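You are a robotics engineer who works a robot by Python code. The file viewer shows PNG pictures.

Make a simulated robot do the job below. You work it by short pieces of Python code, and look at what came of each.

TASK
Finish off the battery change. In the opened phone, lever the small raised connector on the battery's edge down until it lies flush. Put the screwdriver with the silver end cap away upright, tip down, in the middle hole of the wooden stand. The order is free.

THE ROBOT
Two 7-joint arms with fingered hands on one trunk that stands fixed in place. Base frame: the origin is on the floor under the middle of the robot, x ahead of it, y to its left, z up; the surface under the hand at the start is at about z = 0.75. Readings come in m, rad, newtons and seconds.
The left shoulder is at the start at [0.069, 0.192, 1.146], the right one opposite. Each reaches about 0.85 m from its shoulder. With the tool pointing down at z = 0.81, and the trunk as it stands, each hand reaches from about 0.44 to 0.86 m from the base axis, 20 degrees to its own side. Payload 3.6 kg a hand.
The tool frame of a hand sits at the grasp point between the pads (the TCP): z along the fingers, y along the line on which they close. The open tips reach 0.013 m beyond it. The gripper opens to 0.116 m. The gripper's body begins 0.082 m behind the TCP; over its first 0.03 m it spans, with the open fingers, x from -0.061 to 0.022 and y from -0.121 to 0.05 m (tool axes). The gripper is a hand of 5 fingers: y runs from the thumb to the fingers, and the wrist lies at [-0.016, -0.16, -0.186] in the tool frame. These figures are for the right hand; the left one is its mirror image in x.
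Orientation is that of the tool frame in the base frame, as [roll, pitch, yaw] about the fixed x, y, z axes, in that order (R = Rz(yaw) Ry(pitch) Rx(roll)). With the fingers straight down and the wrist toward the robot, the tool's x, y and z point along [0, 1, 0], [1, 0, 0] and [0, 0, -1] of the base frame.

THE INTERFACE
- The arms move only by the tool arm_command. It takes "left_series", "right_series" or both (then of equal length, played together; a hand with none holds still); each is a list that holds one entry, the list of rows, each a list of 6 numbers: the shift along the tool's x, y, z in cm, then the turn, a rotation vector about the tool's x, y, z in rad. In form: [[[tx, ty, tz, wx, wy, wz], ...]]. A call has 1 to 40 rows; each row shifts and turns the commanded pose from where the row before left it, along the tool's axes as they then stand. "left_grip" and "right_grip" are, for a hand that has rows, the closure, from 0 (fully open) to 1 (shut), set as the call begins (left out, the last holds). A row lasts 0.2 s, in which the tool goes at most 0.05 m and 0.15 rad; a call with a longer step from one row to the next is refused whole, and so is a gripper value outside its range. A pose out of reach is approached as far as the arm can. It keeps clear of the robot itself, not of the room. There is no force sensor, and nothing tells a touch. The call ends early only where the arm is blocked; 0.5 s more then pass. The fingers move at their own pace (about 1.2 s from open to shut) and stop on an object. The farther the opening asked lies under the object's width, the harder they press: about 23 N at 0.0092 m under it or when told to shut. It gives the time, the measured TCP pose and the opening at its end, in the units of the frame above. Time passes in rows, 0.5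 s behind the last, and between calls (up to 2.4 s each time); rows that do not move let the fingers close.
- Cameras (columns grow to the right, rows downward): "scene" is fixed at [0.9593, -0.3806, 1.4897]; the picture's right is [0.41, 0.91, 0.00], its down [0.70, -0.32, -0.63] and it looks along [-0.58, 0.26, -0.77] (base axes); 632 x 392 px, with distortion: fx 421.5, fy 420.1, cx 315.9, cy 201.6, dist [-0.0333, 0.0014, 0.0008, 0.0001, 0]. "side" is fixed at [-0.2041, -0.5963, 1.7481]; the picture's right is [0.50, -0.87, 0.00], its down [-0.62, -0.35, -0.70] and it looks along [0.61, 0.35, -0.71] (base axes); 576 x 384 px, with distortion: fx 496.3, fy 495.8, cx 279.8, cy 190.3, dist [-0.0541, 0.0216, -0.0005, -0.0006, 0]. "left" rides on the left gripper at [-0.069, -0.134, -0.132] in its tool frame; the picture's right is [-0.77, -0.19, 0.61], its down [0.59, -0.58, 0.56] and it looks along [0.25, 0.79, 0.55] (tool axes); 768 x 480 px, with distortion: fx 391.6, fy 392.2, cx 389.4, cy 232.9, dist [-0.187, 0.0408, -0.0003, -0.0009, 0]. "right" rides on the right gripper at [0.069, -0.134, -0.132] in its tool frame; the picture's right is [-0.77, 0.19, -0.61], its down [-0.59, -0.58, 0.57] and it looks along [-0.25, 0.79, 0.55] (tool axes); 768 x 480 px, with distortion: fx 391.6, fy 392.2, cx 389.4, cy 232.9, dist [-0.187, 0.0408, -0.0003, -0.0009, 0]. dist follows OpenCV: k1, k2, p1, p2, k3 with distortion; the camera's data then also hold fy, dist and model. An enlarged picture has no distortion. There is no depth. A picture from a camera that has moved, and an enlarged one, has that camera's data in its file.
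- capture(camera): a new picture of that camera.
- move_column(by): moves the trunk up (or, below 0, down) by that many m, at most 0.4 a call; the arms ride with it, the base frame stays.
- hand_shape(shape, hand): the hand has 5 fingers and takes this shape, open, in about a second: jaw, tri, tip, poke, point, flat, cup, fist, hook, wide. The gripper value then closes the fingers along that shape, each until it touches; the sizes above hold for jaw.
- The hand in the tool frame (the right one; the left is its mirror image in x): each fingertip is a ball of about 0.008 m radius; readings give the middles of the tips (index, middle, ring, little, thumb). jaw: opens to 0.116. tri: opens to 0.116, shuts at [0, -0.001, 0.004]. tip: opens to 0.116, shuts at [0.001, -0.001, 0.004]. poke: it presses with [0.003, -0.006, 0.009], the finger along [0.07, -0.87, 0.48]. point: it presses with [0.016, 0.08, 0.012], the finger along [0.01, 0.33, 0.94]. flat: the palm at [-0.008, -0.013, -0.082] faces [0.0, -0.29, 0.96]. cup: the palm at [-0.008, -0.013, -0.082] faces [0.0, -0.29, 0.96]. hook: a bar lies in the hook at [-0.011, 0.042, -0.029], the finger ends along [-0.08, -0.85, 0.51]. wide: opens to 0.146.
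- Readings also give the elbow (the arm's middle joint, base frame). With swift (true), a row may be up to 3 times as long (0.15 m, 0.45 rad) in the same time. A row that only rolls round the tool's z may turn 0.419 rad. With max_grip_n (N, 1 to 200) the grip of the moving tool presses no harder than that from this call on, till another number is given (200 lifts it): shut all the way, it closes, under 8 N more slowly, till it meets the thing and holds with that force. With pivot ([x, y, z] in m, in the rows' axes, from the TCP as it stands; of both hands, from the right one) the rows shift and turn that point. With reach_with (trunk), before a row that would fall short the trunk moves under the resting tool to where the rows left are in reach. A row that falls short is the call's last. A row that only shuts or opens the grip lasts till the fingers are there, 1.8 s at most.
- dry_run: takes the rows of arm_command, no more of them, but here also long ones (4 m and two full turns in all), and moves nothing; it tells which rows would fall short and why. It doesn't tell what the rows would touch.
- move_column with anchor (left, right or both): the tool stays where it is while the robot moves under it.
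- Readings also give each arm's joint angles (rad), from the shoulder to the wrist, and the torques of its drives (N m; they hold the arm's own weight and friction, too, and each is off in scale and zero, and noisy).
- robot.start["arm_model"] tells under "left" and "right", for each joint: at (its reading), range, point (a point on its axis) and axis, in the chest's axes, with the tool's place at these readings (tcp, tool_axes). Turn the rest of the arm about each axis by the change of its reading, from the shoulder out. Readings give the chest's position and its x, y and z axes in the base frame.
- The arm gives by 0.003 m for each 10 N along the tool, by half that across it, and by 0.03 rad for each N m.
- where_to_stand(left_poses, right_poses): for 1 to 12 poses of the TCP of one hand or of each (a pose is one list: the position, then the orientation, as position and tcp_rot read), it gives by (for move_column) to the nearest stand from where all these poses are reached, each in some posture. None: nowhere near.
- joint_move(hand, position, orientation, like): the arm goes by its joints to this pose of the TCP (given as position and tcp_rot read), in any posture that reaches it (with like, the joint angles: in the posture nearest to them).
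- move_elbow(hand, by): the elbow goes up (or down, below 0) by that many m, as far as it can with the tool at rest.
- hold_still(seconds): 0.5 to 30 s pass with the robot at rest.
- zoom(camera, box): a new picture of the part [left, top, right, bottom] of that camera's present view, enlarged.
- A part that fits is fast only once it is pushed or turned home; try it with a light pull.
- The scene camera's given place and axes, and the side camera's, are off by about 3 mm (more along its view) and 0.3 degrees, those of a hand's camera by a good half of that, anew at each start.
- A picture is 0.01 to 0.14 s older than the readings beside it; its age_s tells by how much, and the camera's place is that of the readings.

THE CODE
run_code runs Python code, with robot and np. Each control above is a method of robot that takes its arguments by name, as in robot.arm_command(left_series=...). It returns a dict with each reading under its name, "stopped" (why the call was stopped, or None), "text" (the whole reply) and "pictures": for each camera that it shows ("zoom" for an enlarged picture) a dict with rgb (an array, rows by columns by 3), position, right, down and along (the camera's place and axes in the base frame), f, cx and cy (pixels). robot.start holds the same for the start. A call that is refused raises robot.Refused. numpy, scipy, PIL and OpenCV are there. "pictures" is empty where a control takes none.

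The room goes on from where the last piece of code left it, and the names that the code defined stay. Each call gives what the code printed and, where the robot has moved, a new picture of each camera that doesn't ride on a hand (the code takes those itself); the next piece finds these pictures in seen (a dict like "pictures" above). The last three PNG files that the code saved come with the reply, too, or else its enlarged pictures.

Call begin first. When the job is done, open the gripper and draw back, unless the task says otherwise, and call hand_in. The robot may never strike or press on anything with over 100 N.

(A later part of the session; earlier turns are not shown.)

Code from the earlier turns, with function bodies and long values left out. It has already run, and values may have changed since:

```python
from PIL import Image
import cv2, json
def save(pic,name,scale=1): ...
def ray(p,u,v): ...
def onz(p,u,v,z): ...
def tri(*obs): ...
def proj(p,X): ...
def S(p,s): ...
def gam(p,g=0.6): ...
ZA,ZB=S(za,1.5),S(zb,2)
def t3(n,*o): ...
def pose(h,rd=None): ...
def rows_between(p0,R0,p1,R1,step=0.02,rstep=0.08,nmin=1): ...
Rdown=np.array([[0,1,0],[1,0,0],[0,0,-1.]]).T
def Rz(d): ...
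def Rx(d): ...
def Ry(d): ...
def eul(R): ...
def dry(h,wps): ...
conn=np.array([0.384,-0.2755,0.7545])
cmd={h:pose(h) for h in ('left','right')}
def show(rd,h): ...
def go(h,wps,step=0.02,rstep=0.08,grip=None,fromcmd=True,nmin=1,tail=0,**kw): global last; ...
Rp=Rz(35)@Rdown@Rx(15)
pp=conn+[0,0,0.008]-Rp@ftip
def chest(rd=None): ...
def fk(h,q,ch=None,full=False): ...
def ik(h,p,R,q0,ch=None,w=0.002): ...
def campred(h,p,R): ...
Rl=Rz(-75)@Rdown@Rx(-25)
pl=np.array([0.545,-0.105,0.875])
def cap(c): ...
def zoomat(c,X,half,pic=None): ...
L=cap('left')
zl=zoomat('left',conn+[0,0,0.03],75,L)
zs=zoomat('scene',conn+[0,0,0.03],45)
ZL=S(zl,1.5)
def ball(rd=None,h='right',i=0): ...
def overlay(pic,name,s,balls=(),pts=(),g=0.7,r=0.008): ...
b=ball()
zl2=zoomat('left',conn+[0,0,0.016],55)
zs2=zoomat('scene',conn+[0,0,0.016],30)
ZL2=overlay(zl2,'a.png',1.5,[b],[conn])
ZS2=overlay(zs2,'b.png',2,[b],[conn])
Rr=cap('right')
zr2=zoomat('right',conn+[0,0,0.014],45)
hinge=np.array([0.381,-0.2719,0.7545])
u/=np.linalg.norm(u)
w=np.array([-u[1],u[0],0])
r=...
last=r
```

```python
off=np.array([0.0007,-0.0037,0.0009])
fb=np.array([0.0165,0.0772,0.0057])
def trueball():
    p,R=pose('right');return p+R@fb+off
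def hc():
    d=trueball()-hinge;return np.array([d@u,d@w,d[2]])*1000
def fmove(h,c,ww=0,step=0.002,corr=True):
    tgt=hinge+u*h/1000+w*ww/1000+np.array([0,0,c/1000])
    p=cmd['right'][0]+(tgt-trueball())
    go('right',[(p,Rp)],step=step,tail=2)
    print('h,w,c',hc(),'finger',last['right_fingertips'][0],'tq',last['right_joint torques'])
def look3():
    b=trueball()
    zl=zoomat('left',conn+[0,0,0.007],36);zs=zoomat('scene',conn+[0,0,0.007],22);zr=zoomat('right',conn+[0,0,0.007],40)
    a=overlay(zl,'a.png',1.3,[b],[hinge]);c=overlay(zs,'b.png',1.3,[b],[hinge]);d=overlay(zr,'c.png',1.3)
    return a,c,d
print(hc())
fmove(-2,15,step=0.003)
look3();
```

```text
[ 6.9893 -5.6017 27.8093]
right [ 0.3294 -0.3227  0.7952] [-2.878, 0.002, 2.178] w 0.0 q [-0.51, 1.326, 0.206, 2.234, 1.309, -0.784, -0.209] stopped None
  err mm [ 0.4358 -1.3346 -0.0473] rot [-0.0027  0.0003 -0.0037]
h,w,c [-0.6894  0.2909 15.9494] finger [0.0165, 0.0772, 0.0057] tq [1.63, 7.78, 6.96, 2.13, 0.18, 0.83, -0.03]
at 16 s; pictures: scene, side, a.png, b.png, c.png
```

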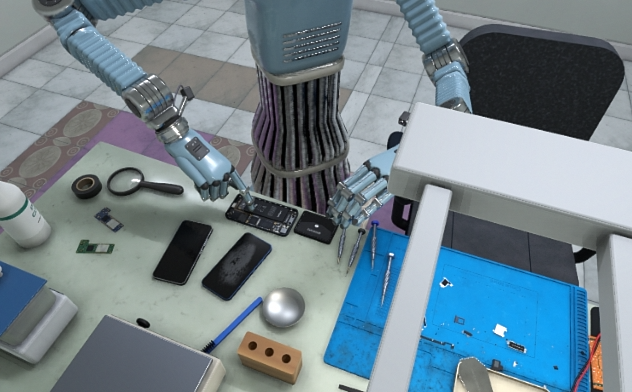

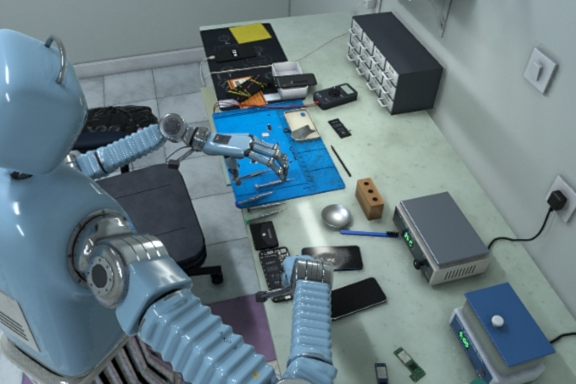

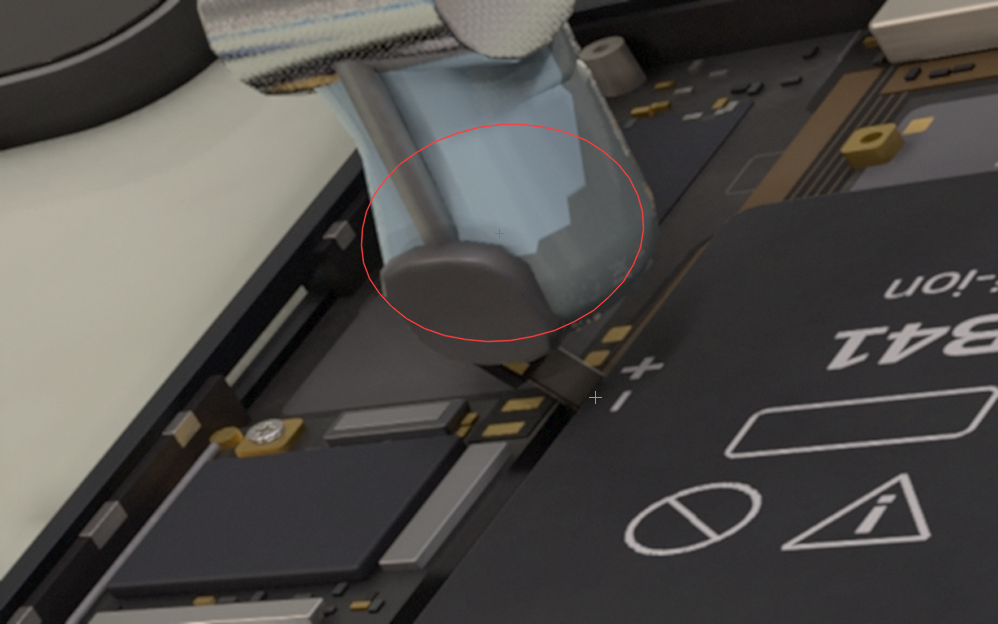

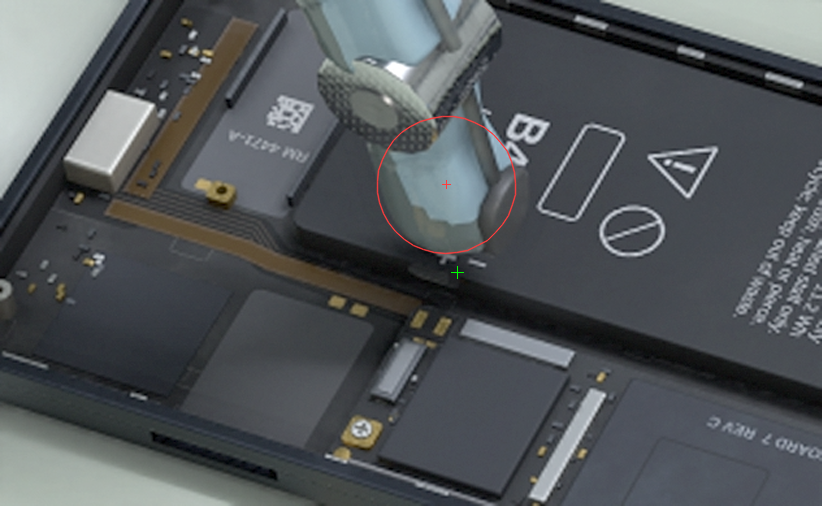

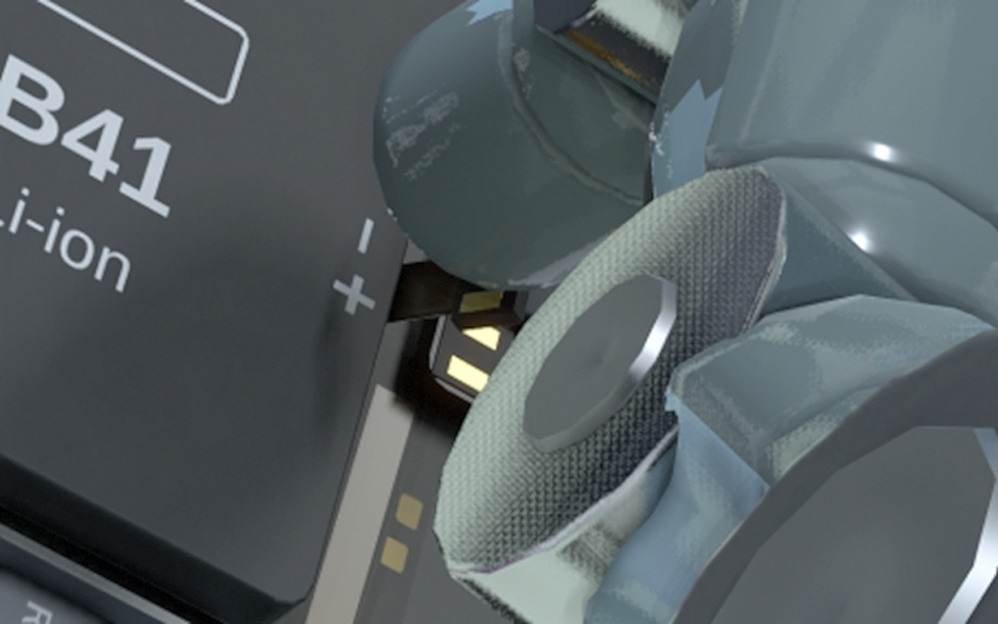

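```python
fmove(-0.7,12,step=0.001)
fmove(2,10.3,step=0.001)
look3();
```

```text
right [ 0.33   -0.3225  0.7901] [-2.877, 0.002, 2.18] w 0.0 q [-0.501, 1.321, 0.19, 2.227, 1.302, -0.778, -0.215] stopped None
  err mm [ 1.2453 -0.9325 -1.1979] rot [-0.0032  0.0011 -0.0017]
h,w,c [-0.5507  0.8223 10.7764] finger [0.0153, 0.0782, 0.0048] tq [1.29, 7.54, 6.78, 1.96, 0.15, 0.84, 0.01]
right [ 0.3296 -0.3237  0.7912] [-2.877, 0.002, 2.18] w 0.0 q [-0.499, 1.323, 0.19, 2.22, 1.309, -0.778, -0.222] stopped None
  err mm [-0.4206  0.2297  0.3785] rot [-0.0032  0.0011 -0.0017]
h,w,c [-0.006  -0.3193 11.8764] finger [0.0153, 0.0782, 0.0048] tq [1.94, 8.4, 6.93, 2.11, 0.11, 0.83, 0.04]
at 19 s; pictures: scene, side, a.png, b.png, c.png
```

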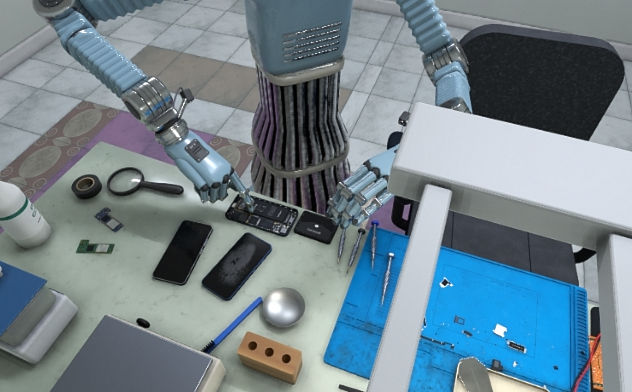

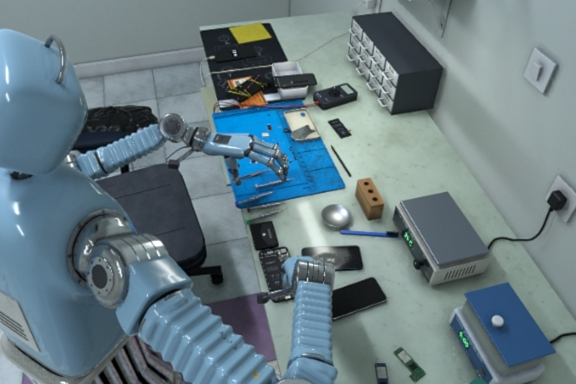

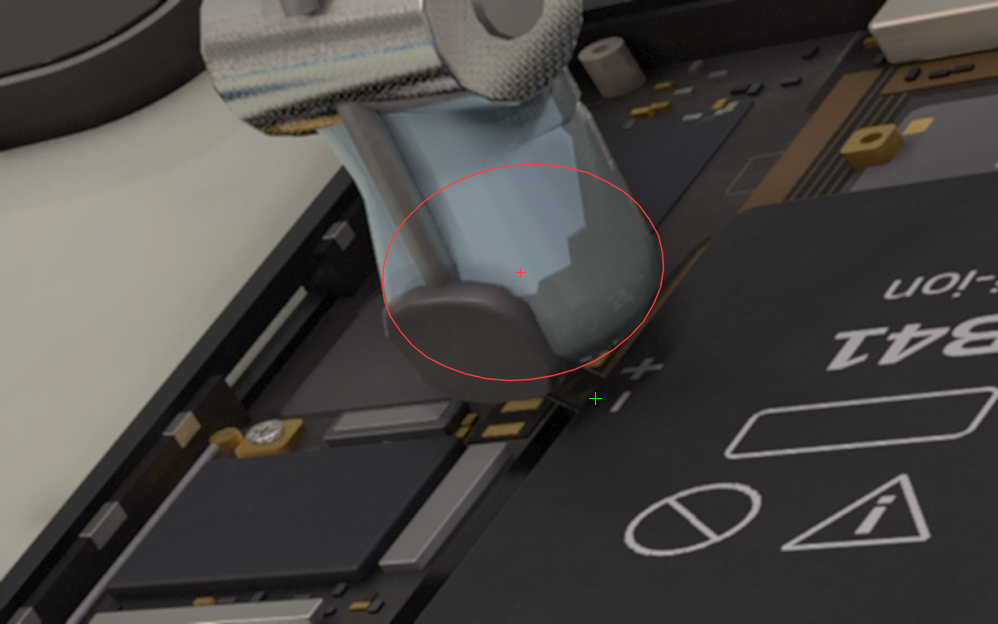

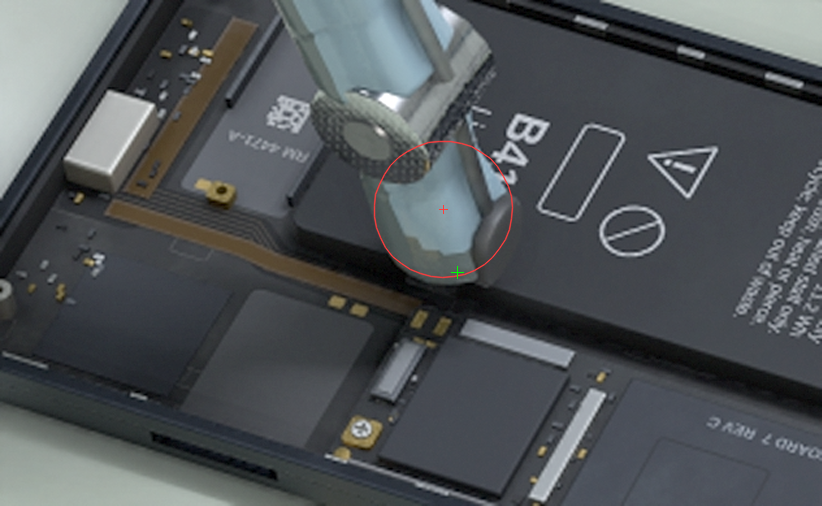

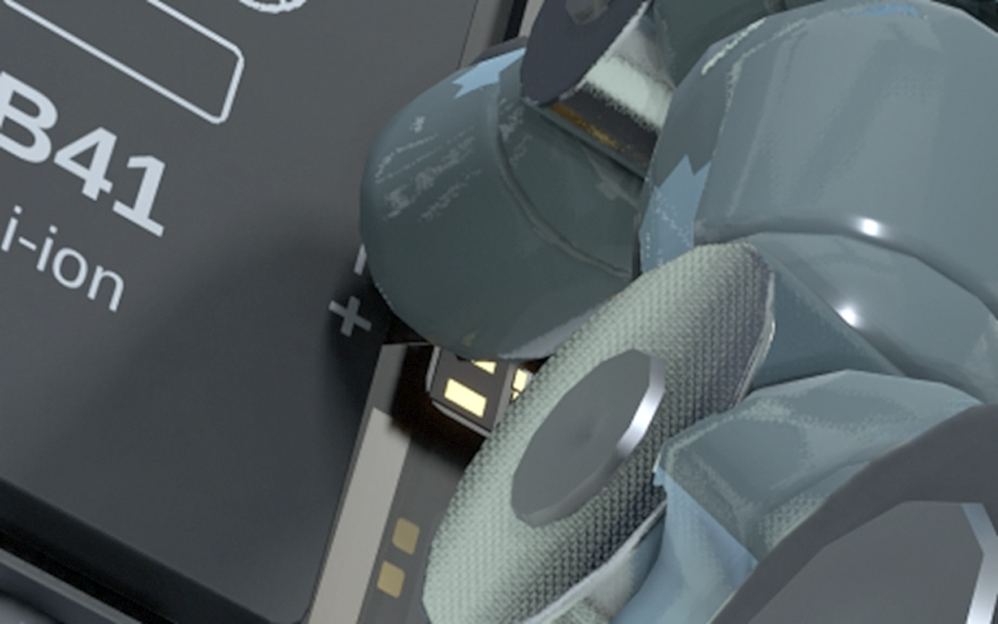

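```python
def fabs(pts,step=0.001):
    go('right',[(hinge+u*h/1000+w*ww/1000+np.array([0,0,c/1000])-off-Rp@fb,Rp) for h,ww,c in pts],step=step,tail=2)
    print('h,w,c',hc(),'finger',last['right_fingertips'][0],'tq',last['right_joint torques'])
fabs([(2.5,0,10.3),(4.5,0,9.3)])
look3();
```

```text
right [ 0.3339 -0.3264  0.7883] [-2.877, 0.002, 2.18] w 0.0 q [-0.483, 1.323, 0.175, 2.204, 1.316, -0.775, -0.232] stopped None
  err mm [ 0.7713  0.3641 -0.0866] rot [-0.0032  0.0011 -0.0017]
h,w,c [4.9638 0.7209 8.9764] finger [0.0153, 0.0782, 0.0048] tq [2.25, 7.82, 6.76, 1.85, 0.19, 0.9, -0.03]
at 21 s; pictures: scene, side, a.png, b.png, c.png
```

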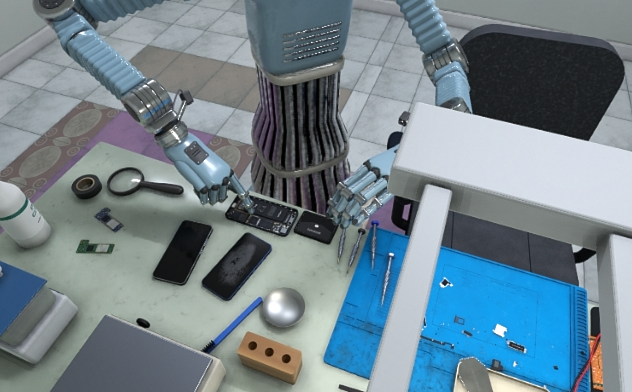

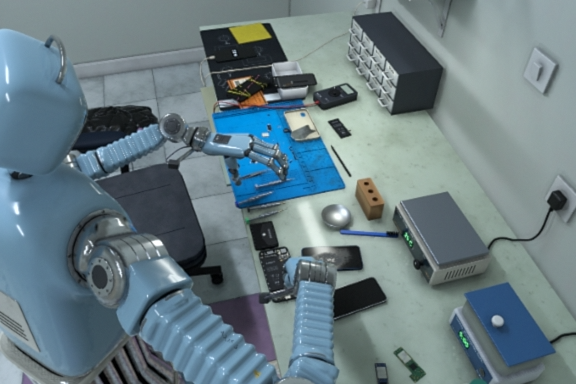

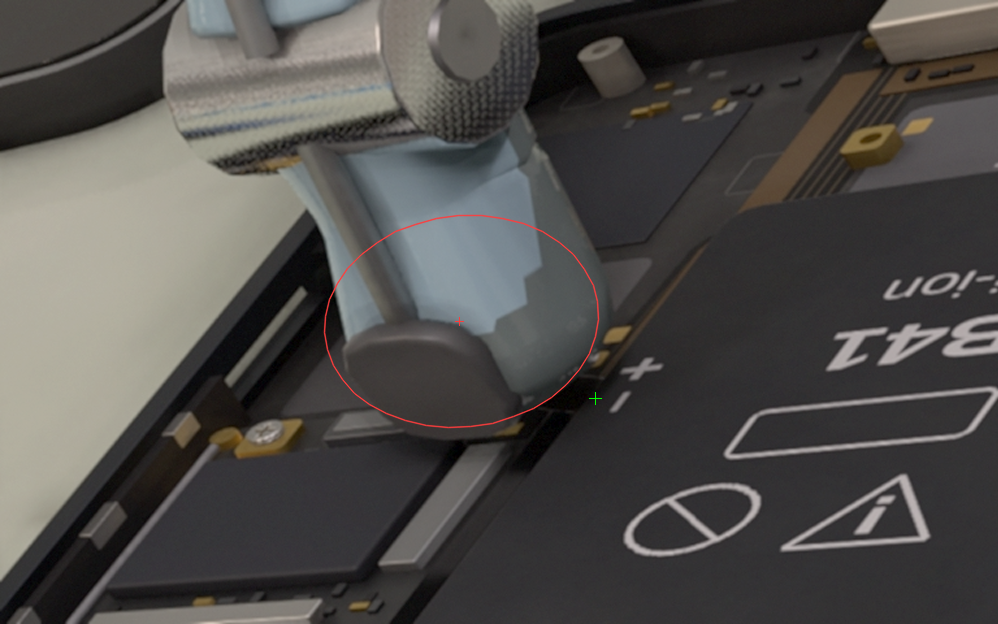

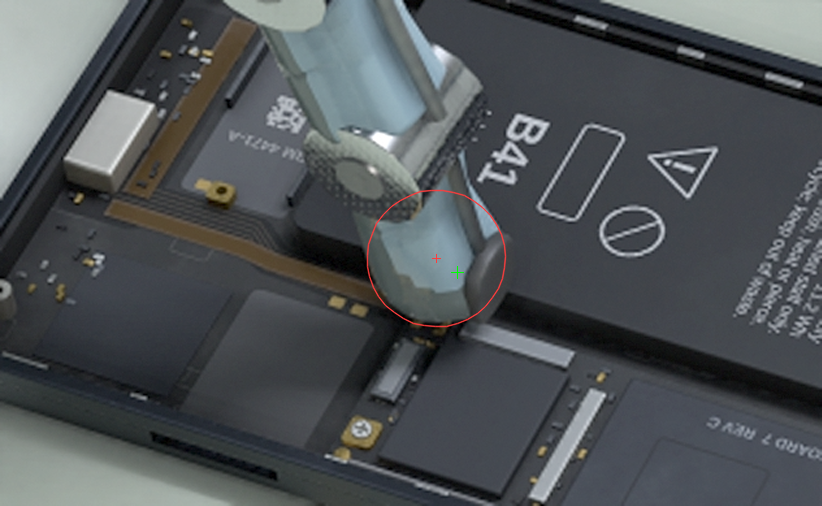

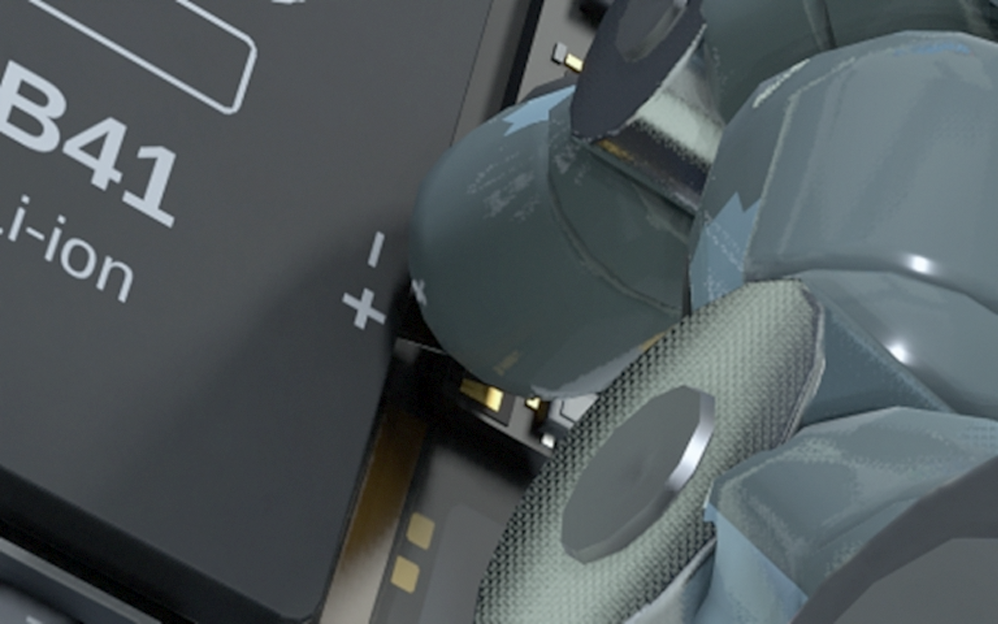

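```python
fabs([(5.5,0,7.5)])
fabs([(5.5,0,6.3)])
look3();
```

```text
right [ 0.3343 -0.3284  0.7854] [-2.877, 0.002, 2.181] w 0.0 q [-0.48, 1.321, 0.168, 2.196, 1.318, -0.771, -0.241] stopped None
  err mm [ 0.4513 -0.9419 -1.1866] rot [-0.0032  0.0011 -0.0007]
h,w,c [ 6.5649 -0.4436  6.0764] finger [0.0154, 0.0783, 0.0036] tq [2.16, 8.13, 6.95, 2.27, 0.17, 0.78, 0.03]
right [ 0.334  -0.3286  0.7856] [-2.879, 0.003, 2.181] w 0.1082 q [-0.476, 1.319, 0.164, 2.194, 1.318, -0.77, -0.243] stopped None
  err mm [ 0.1513 -1.1419  0.2134] rot [-0.0029 -0.0011 -0.0007]
h,w,c [ 6.5224 -0.7504  6.406 ] finger [0.0154, 0.0783, 0.0036] tq [1.89, 8.38, 6.7, 2.1, 0.16, 0.77, 0.01]
at 23 s; pictures: scene, side, a.png, b.png, c.png
```

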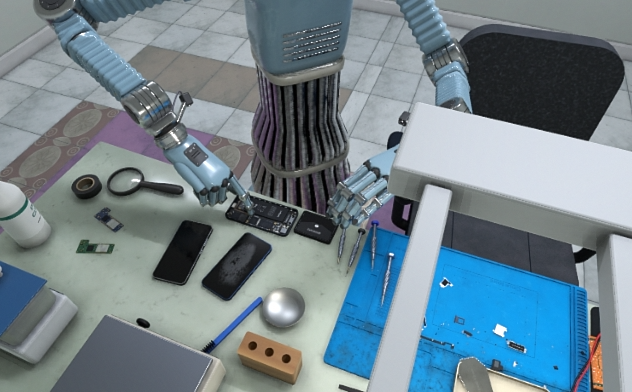

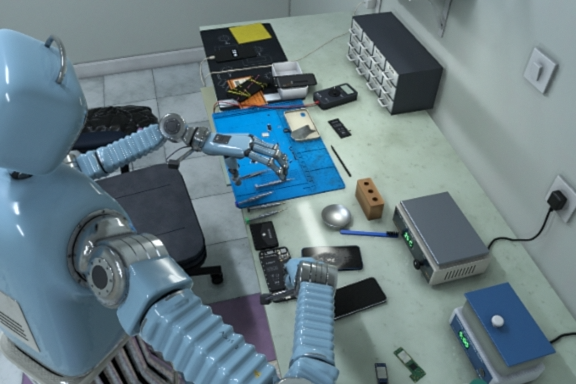

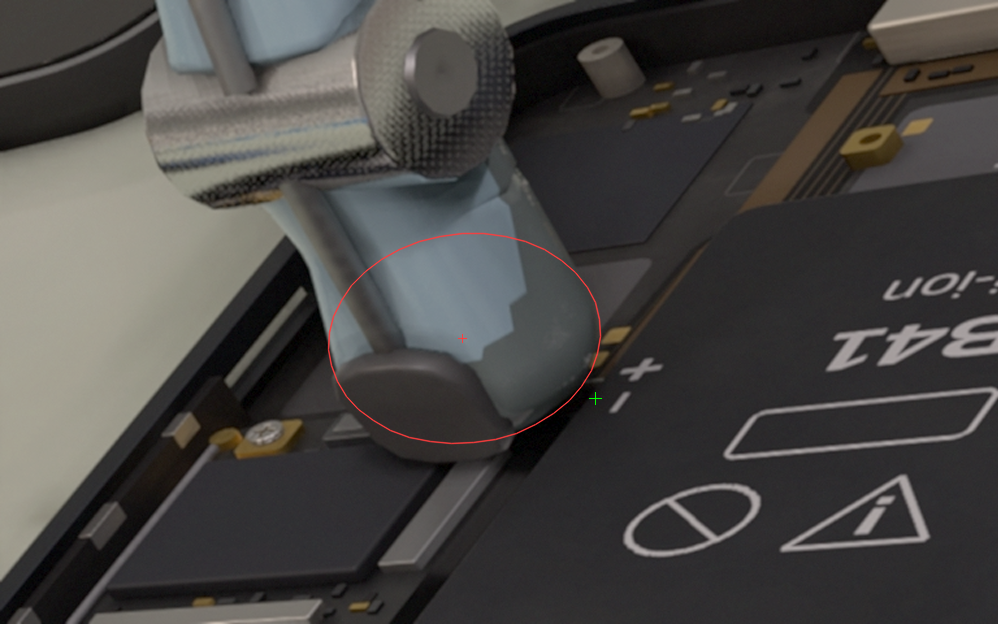

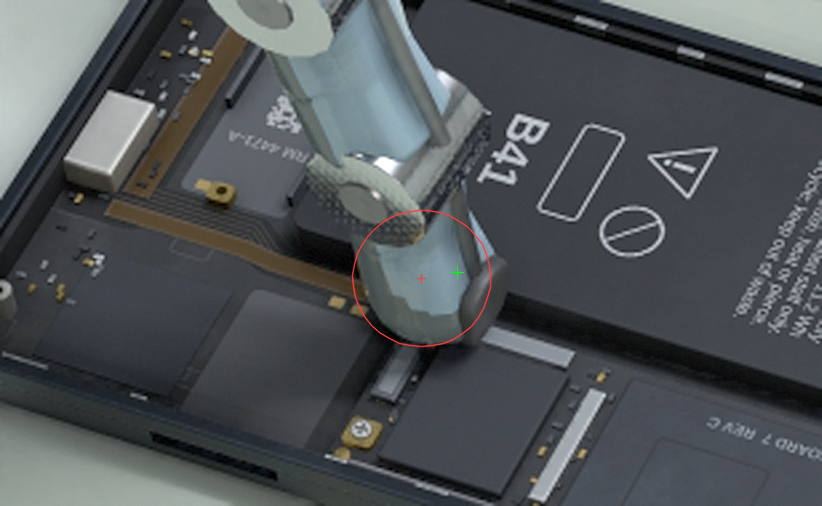

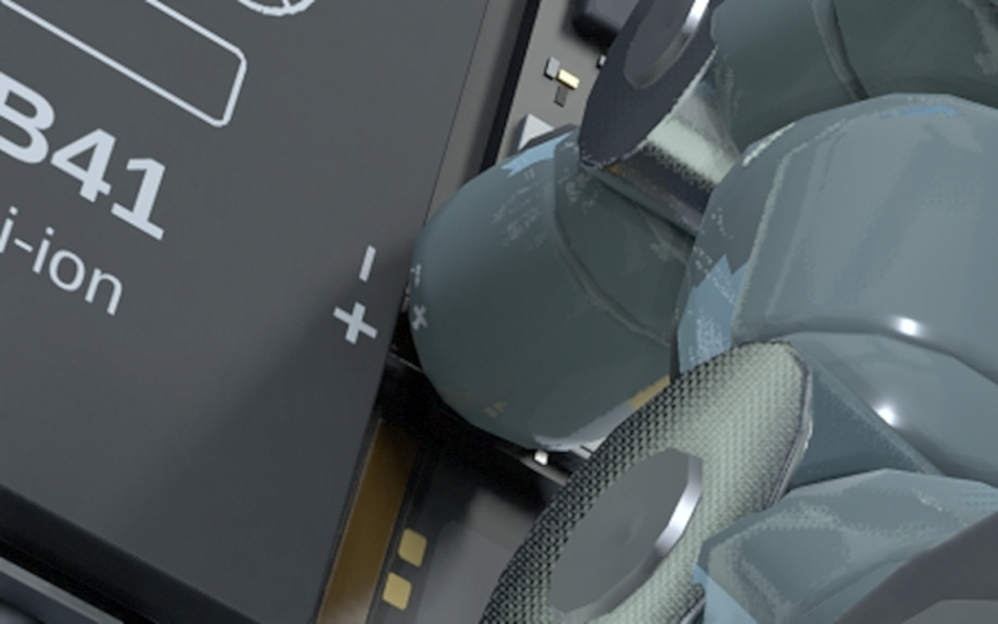

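```python
fabs([(5.5,0,4.8)],step=0.0005)
zl=zoomat('left',conn+[0,0,0.007],36);overlay(zl,'d.png',1.3,[trueball()],[hinge])
fabs([(5.5,0,12),(5.5,0,35)],step=0.004)
zl=zoomat('left',conn+[0,0,0.002],30);zr=zoomat('right',conn+[0,0,0.002],35)
overlay(zl,'a.png',1.3);overlay(zr,'c.png',1.3);
```

```text
right [ 0.3344 -0.3284  0.7855] [-2.883, 0.002, 2.181] w 0.0001 q [-0.476, 1.318, 0.164, 2.19, 1.321, -0.766, -0.251] stopped None
  err mm [ 0.5513 -0.9419  1.6134] rot [ 0.0002 -0.0038 -0.0007]
h,w,c [ 6.6654 -0.224   6.615 ] finger [0.0155, 0.0764, 0.0057] tq [1.15, 7.88, 6.49, 1.63, 0.14, 0.73, -0.05]
right [ 0.3342 -0.3296  0.8132] [-2.877, 0.002, 2.177] w 0.1081 q [-0.534, 1.353, 0.284, 2.231, 1.381, -0.808, -0.23] stopped None
  err mm [ 0.3513 -2.1419 -0.8866] rot [-0.0032  0.0011 -0.0047]
h,w,c [ 7.625  -1.3692 33.8764] finger [0.0165, 0.0779, 0.0037] tq [2.42, 8.34, 6.85, 1.49, 0.2, 0.86, 0.03]
at 26 s; pictures: scene, side, d.png, a.png, c.png
```

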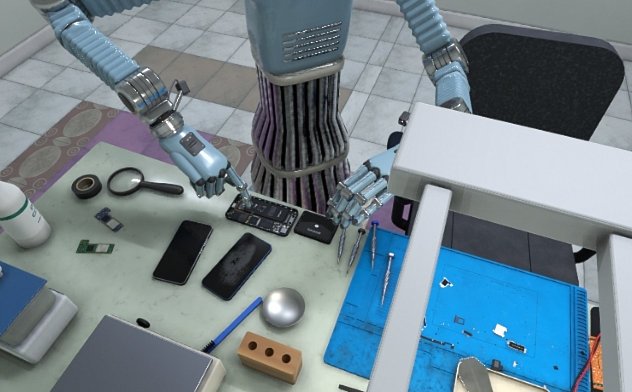

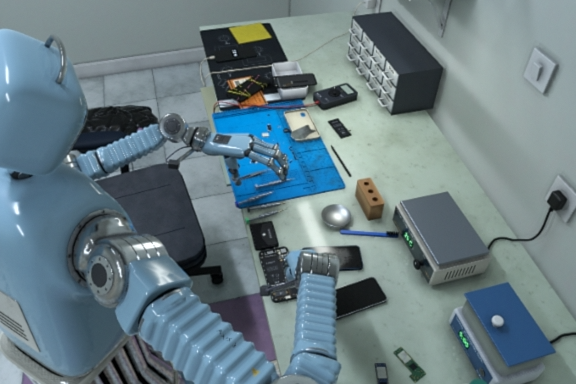

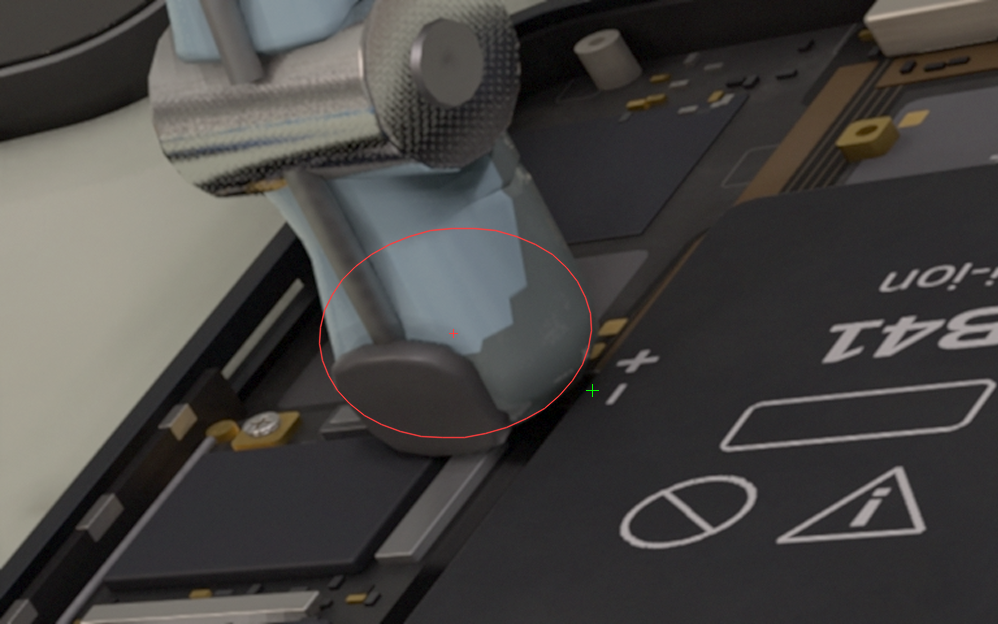

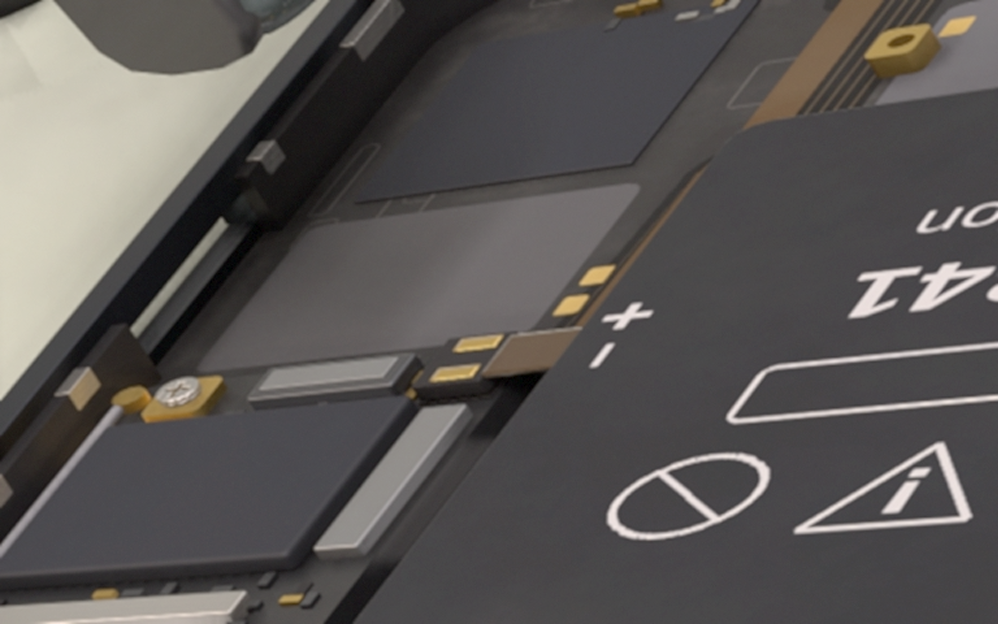

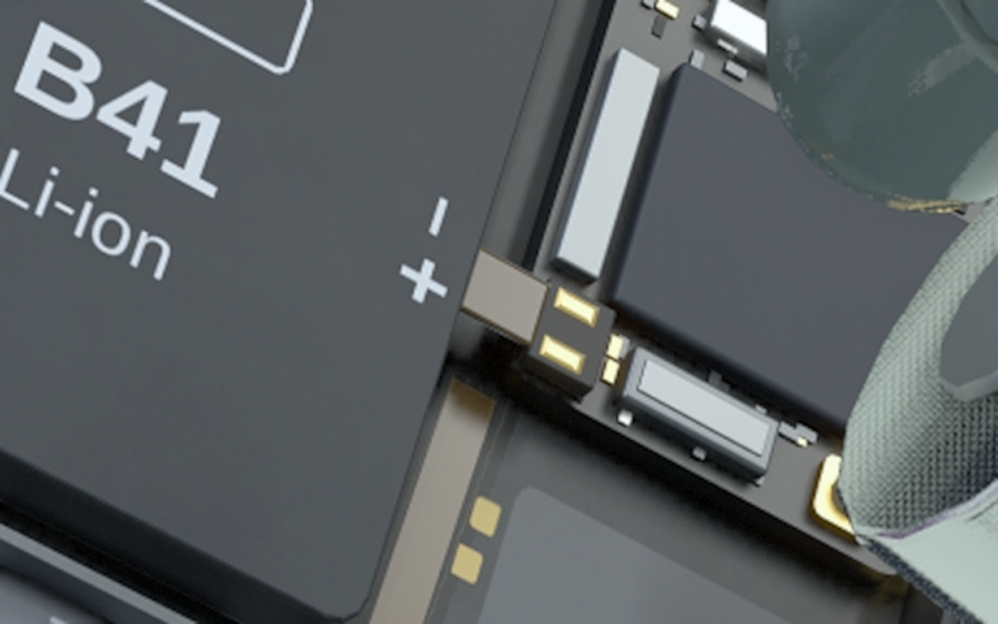

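```python
QL,QR=S(zl,1.3),S(zr,1.3)
P={}
for n,a,b in [('plus',(628,316),(424,281)),('minus',(602,355),(438,216)),('flexend a',(513,335),(527,343)),('flexend b',(481,377),(546,285)),('hinge a',(580,327),(461,310)),('hinge b',(548,370),(481,250)),('gold a',(478,343),(561,354)),('gold b',(455,373),(577,307)),('silver',(336,375),(708,408))]:
    P[n],e=tri((QL,*a),(QR,*b));print(n,P[n]*1000,e)
zl=zoomat('left',hinge+0.004*u,14);zr=zoomat('right',hinge+0.004*u,18);zs=zoomat('scene',hinge+0.004*u,10)
overlay(zl,'a.png',1.3,g=0.5);overlay(zr,'c.png',1.3,g=0.5);overlay(zs,'b.png',1.3,g=0.5);
```

```text
plus [ 379.1265 -271.7031  756.0783] [1.43, 1.43]
minus [ 381.6875 -268.693   756.1003] [1.39, 1.39]
flexend a [ 383.7332 -276.2737  755.6259] [1.34, 1.34]
flexend b [ 386.6233 -273.6307  755.3911] [1.31, 1.31]
hinge a [ 380.9921 -273.6253  755.5835] [1.27, 1.27]
hinge b [ 383.9144 -270.889   755.3776] [1.26, 1.26]
gold a [ 385.3503 -277.3391  755.601 ] [1.38, 1.38]
gold b [ 387.5142 -275.2365  755.6001] [1.43, 1.43]
silver [ 392.1733 -282.2825  755.3864] [1.73, 1.73]
at 26 s; pictures: a.png, c.png, b.png
```

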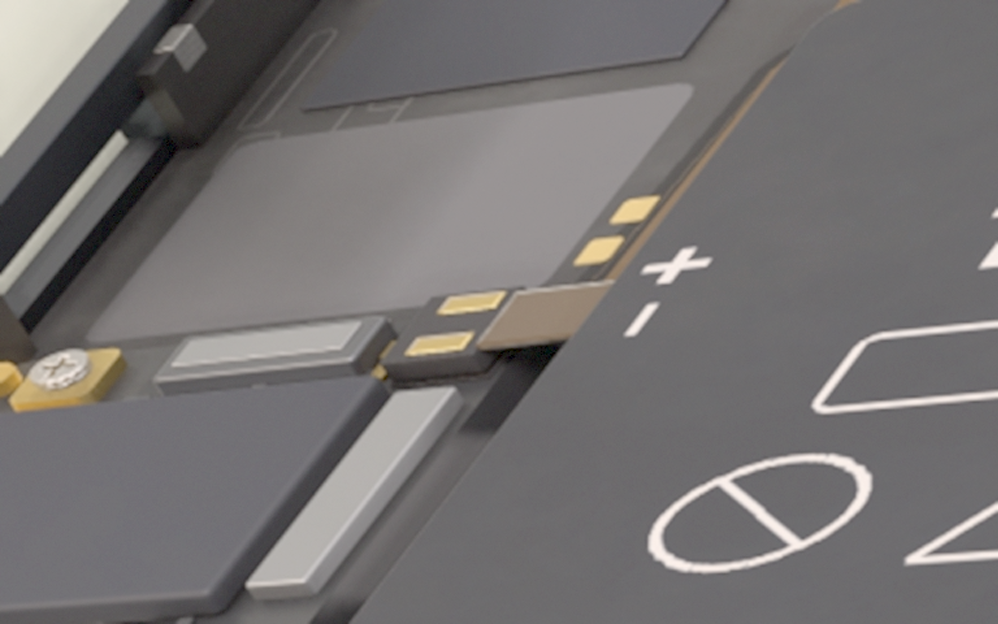

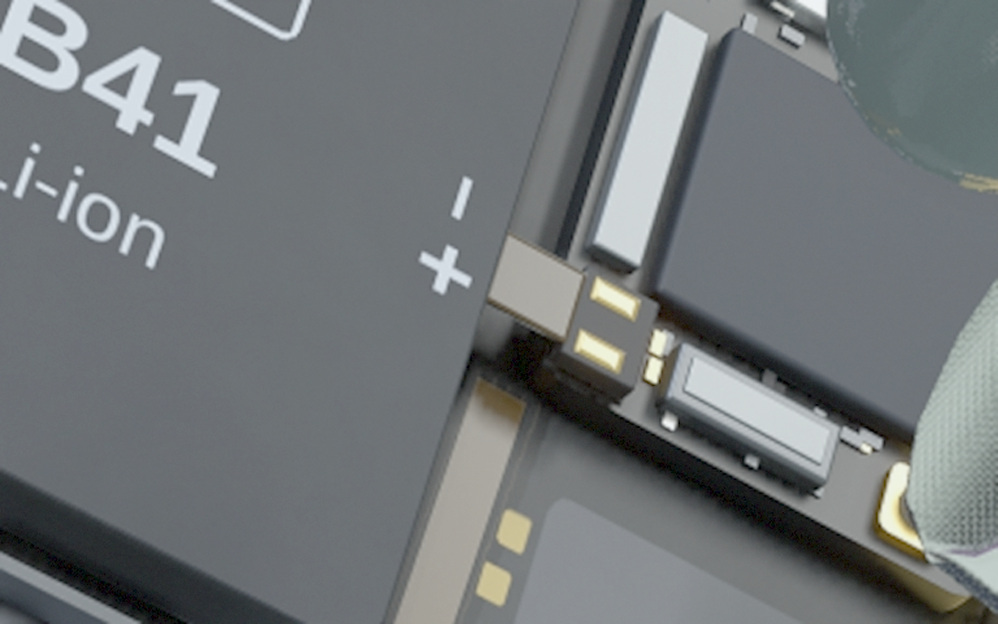

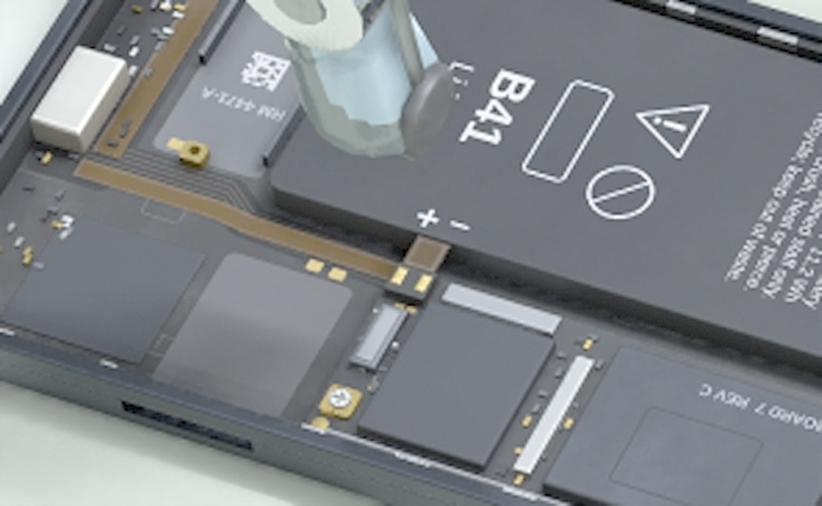

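```python
Rg=Rz(51)@Rdown
go('right',[(cmd['right'][0]+[0,0,0.06],Rp),(np.array([0.40,-0.30,0.90]),Rg)])
last=robot.hand_shape(shape='tri',hand='right')
def grip(g,n=4,h='right',**kw):
    global last
    last=robot.arm_command(**{h+'_series':[[[0.]*6]*n],h+'_grip':g},**kw)
    print(g,last[h+'_width'],np.array(last[h+'_fingertips'])[[0,1,4]].tolist())
for g in (0,0.4,0.6,0.7,0.8,0.9,1.0): grip(g)
print(last['right_fingertips'])
p,R=pose('right')
L=cap('left');save(L,'a.png')
zl=zoomat('left',p,70,L);ZL=overlay(zl,'b.png',1.3,[ball(i=i) for i in (0,1,4)],[p])
zr=zoomat('right',p,90);ZR=overlay(zr,'c.png',1.3,[ball(i=i) for i in (0,1,4)],[p])
```

```text
right [ 0.3993 -0.3009  0.9   ] [-3.135, 0.0, 2.466] w 0.1081 q [-0.283, 1.356, 0.333, 2.058, 1.908, -0.918, -0.745] stopped None
  err mm [-0.7 -0.9  0. ] rot [-0.0051  0.0041  0.0051]
0 0.1146 [[0.0084, 0.0654, 0.0045], [-0.009, 0.0646, 0.0051], [-0.0008, -0.0664, 0.0036]]
0.4 0.0701 [[0.0099, 0.0414, 0.0042], [-0.0101, 0.043, 0.0047], [0.0005, -0.0441, 0.0056]]
0.6 0.0454 [[0.0089, 0.0302, 0.0048], [-0.0089, 0.0311, 0.0037], [0.0002, -0.0312, 0.0048]]
0.7 0.0346 [[0.0095, 0.0255, 0.0052], [-0.0099, 0.0248, 0.0042], [0.0001, -0.0259, 0.0038]]
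0.8 0.0233 [[0.0096, 0.0189, 0.0049], [-0.0104, 0.019, 0.0041], [0.0006, -0.0196, 0.0054]]
0.9 0.0116 [[0.0079, 0.0131, 0.0047], [-0.0105, 0.0125, 0.0033], [-0.0006, -0.0156, 0.0039]]
1.0 0.0032 [[0.0073, -0.0006, 0.0025], [-0.0098, -0.0023, 0.0012], [-0.0005, -0.0091, 0.0007]]
[[0.0073, -0.0006, 0.0025], [-0.0098, -0.0023, 0.0012], [-0.0263, -0.027, -0.0555], [-0.0367, -0.0288, -0.0639], [-0.0005, -0.0091, 0.0007]]
at 42 s; pictures: scene, side, a.png, b.png, c.png
```

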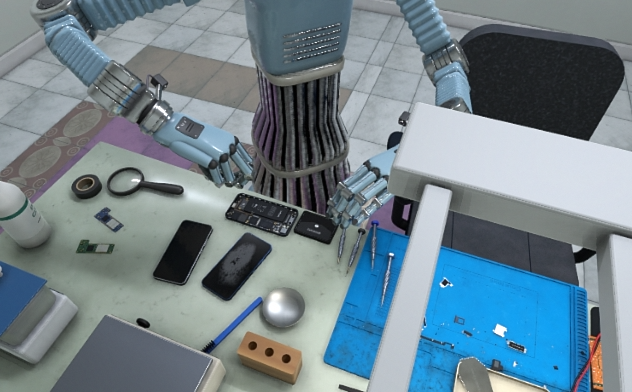

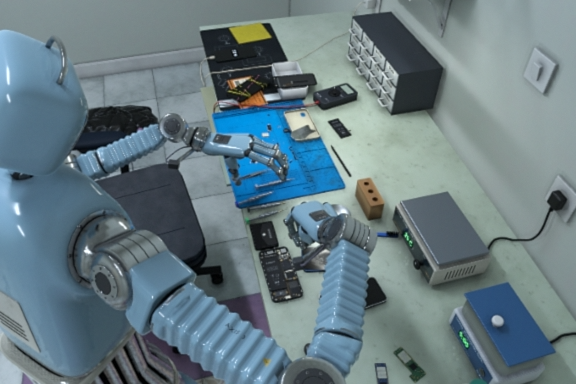

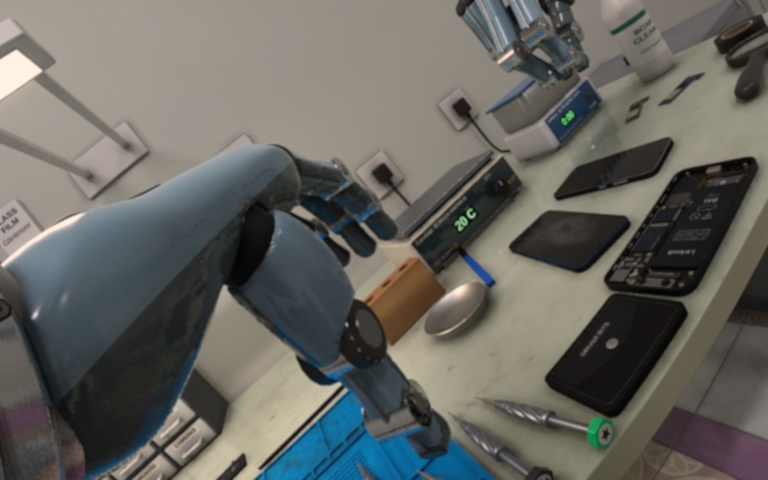

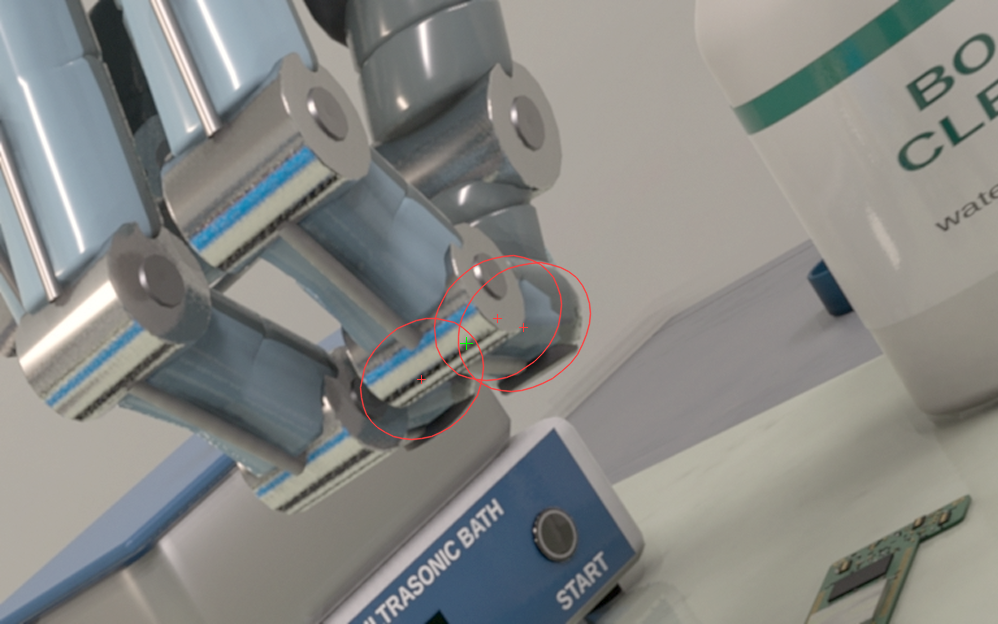

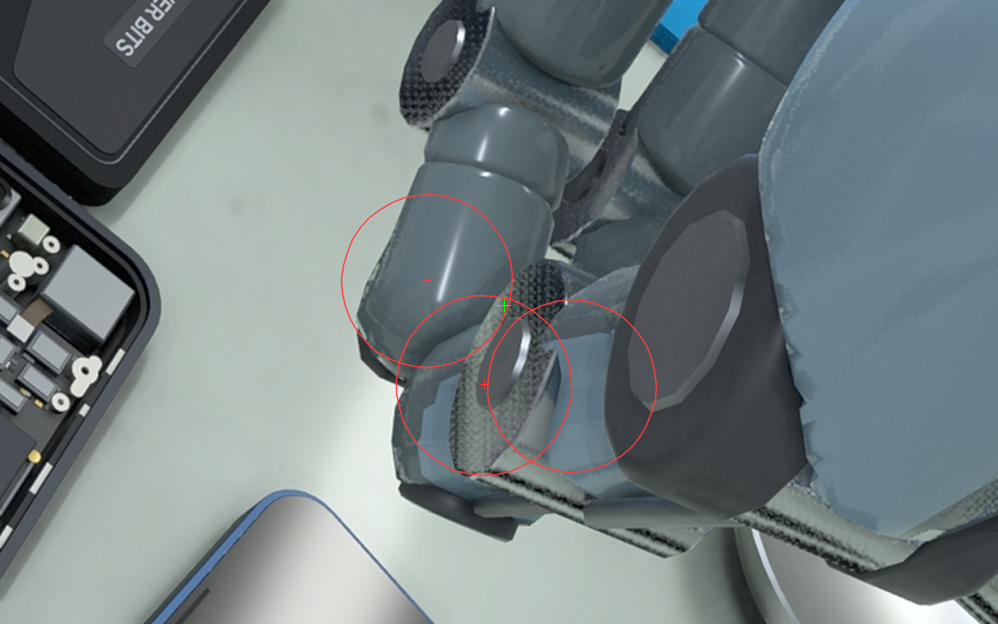

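```python
grip(0.75)
g1=robot.zoom(camera='scene',box=[40,270,320,392])['pictures']['zoom']
g2=robot.zoom(camera='left',box=[360,140,560,345])['pictures']['zoom']
g3=robot.zoom(camera='side',box=[310,165,500,295])['pictures']['zoom']
G1=overlay(g1,'a.png',2,g=0.8);G2=overlay(g2,'b.png',1.5,g=0.8);G3=overlay(g3,'c.png',2,g=0.8)
```

```text
0.75 0.0286 [[0.0101, 0.0216, 0.0041], [-0.0094, 0.0215, 0.0051], [-0.0002, -0.0237, 0.0042]]
at 44 s; pictures: scene, side, a.png, b.png, c.png
```

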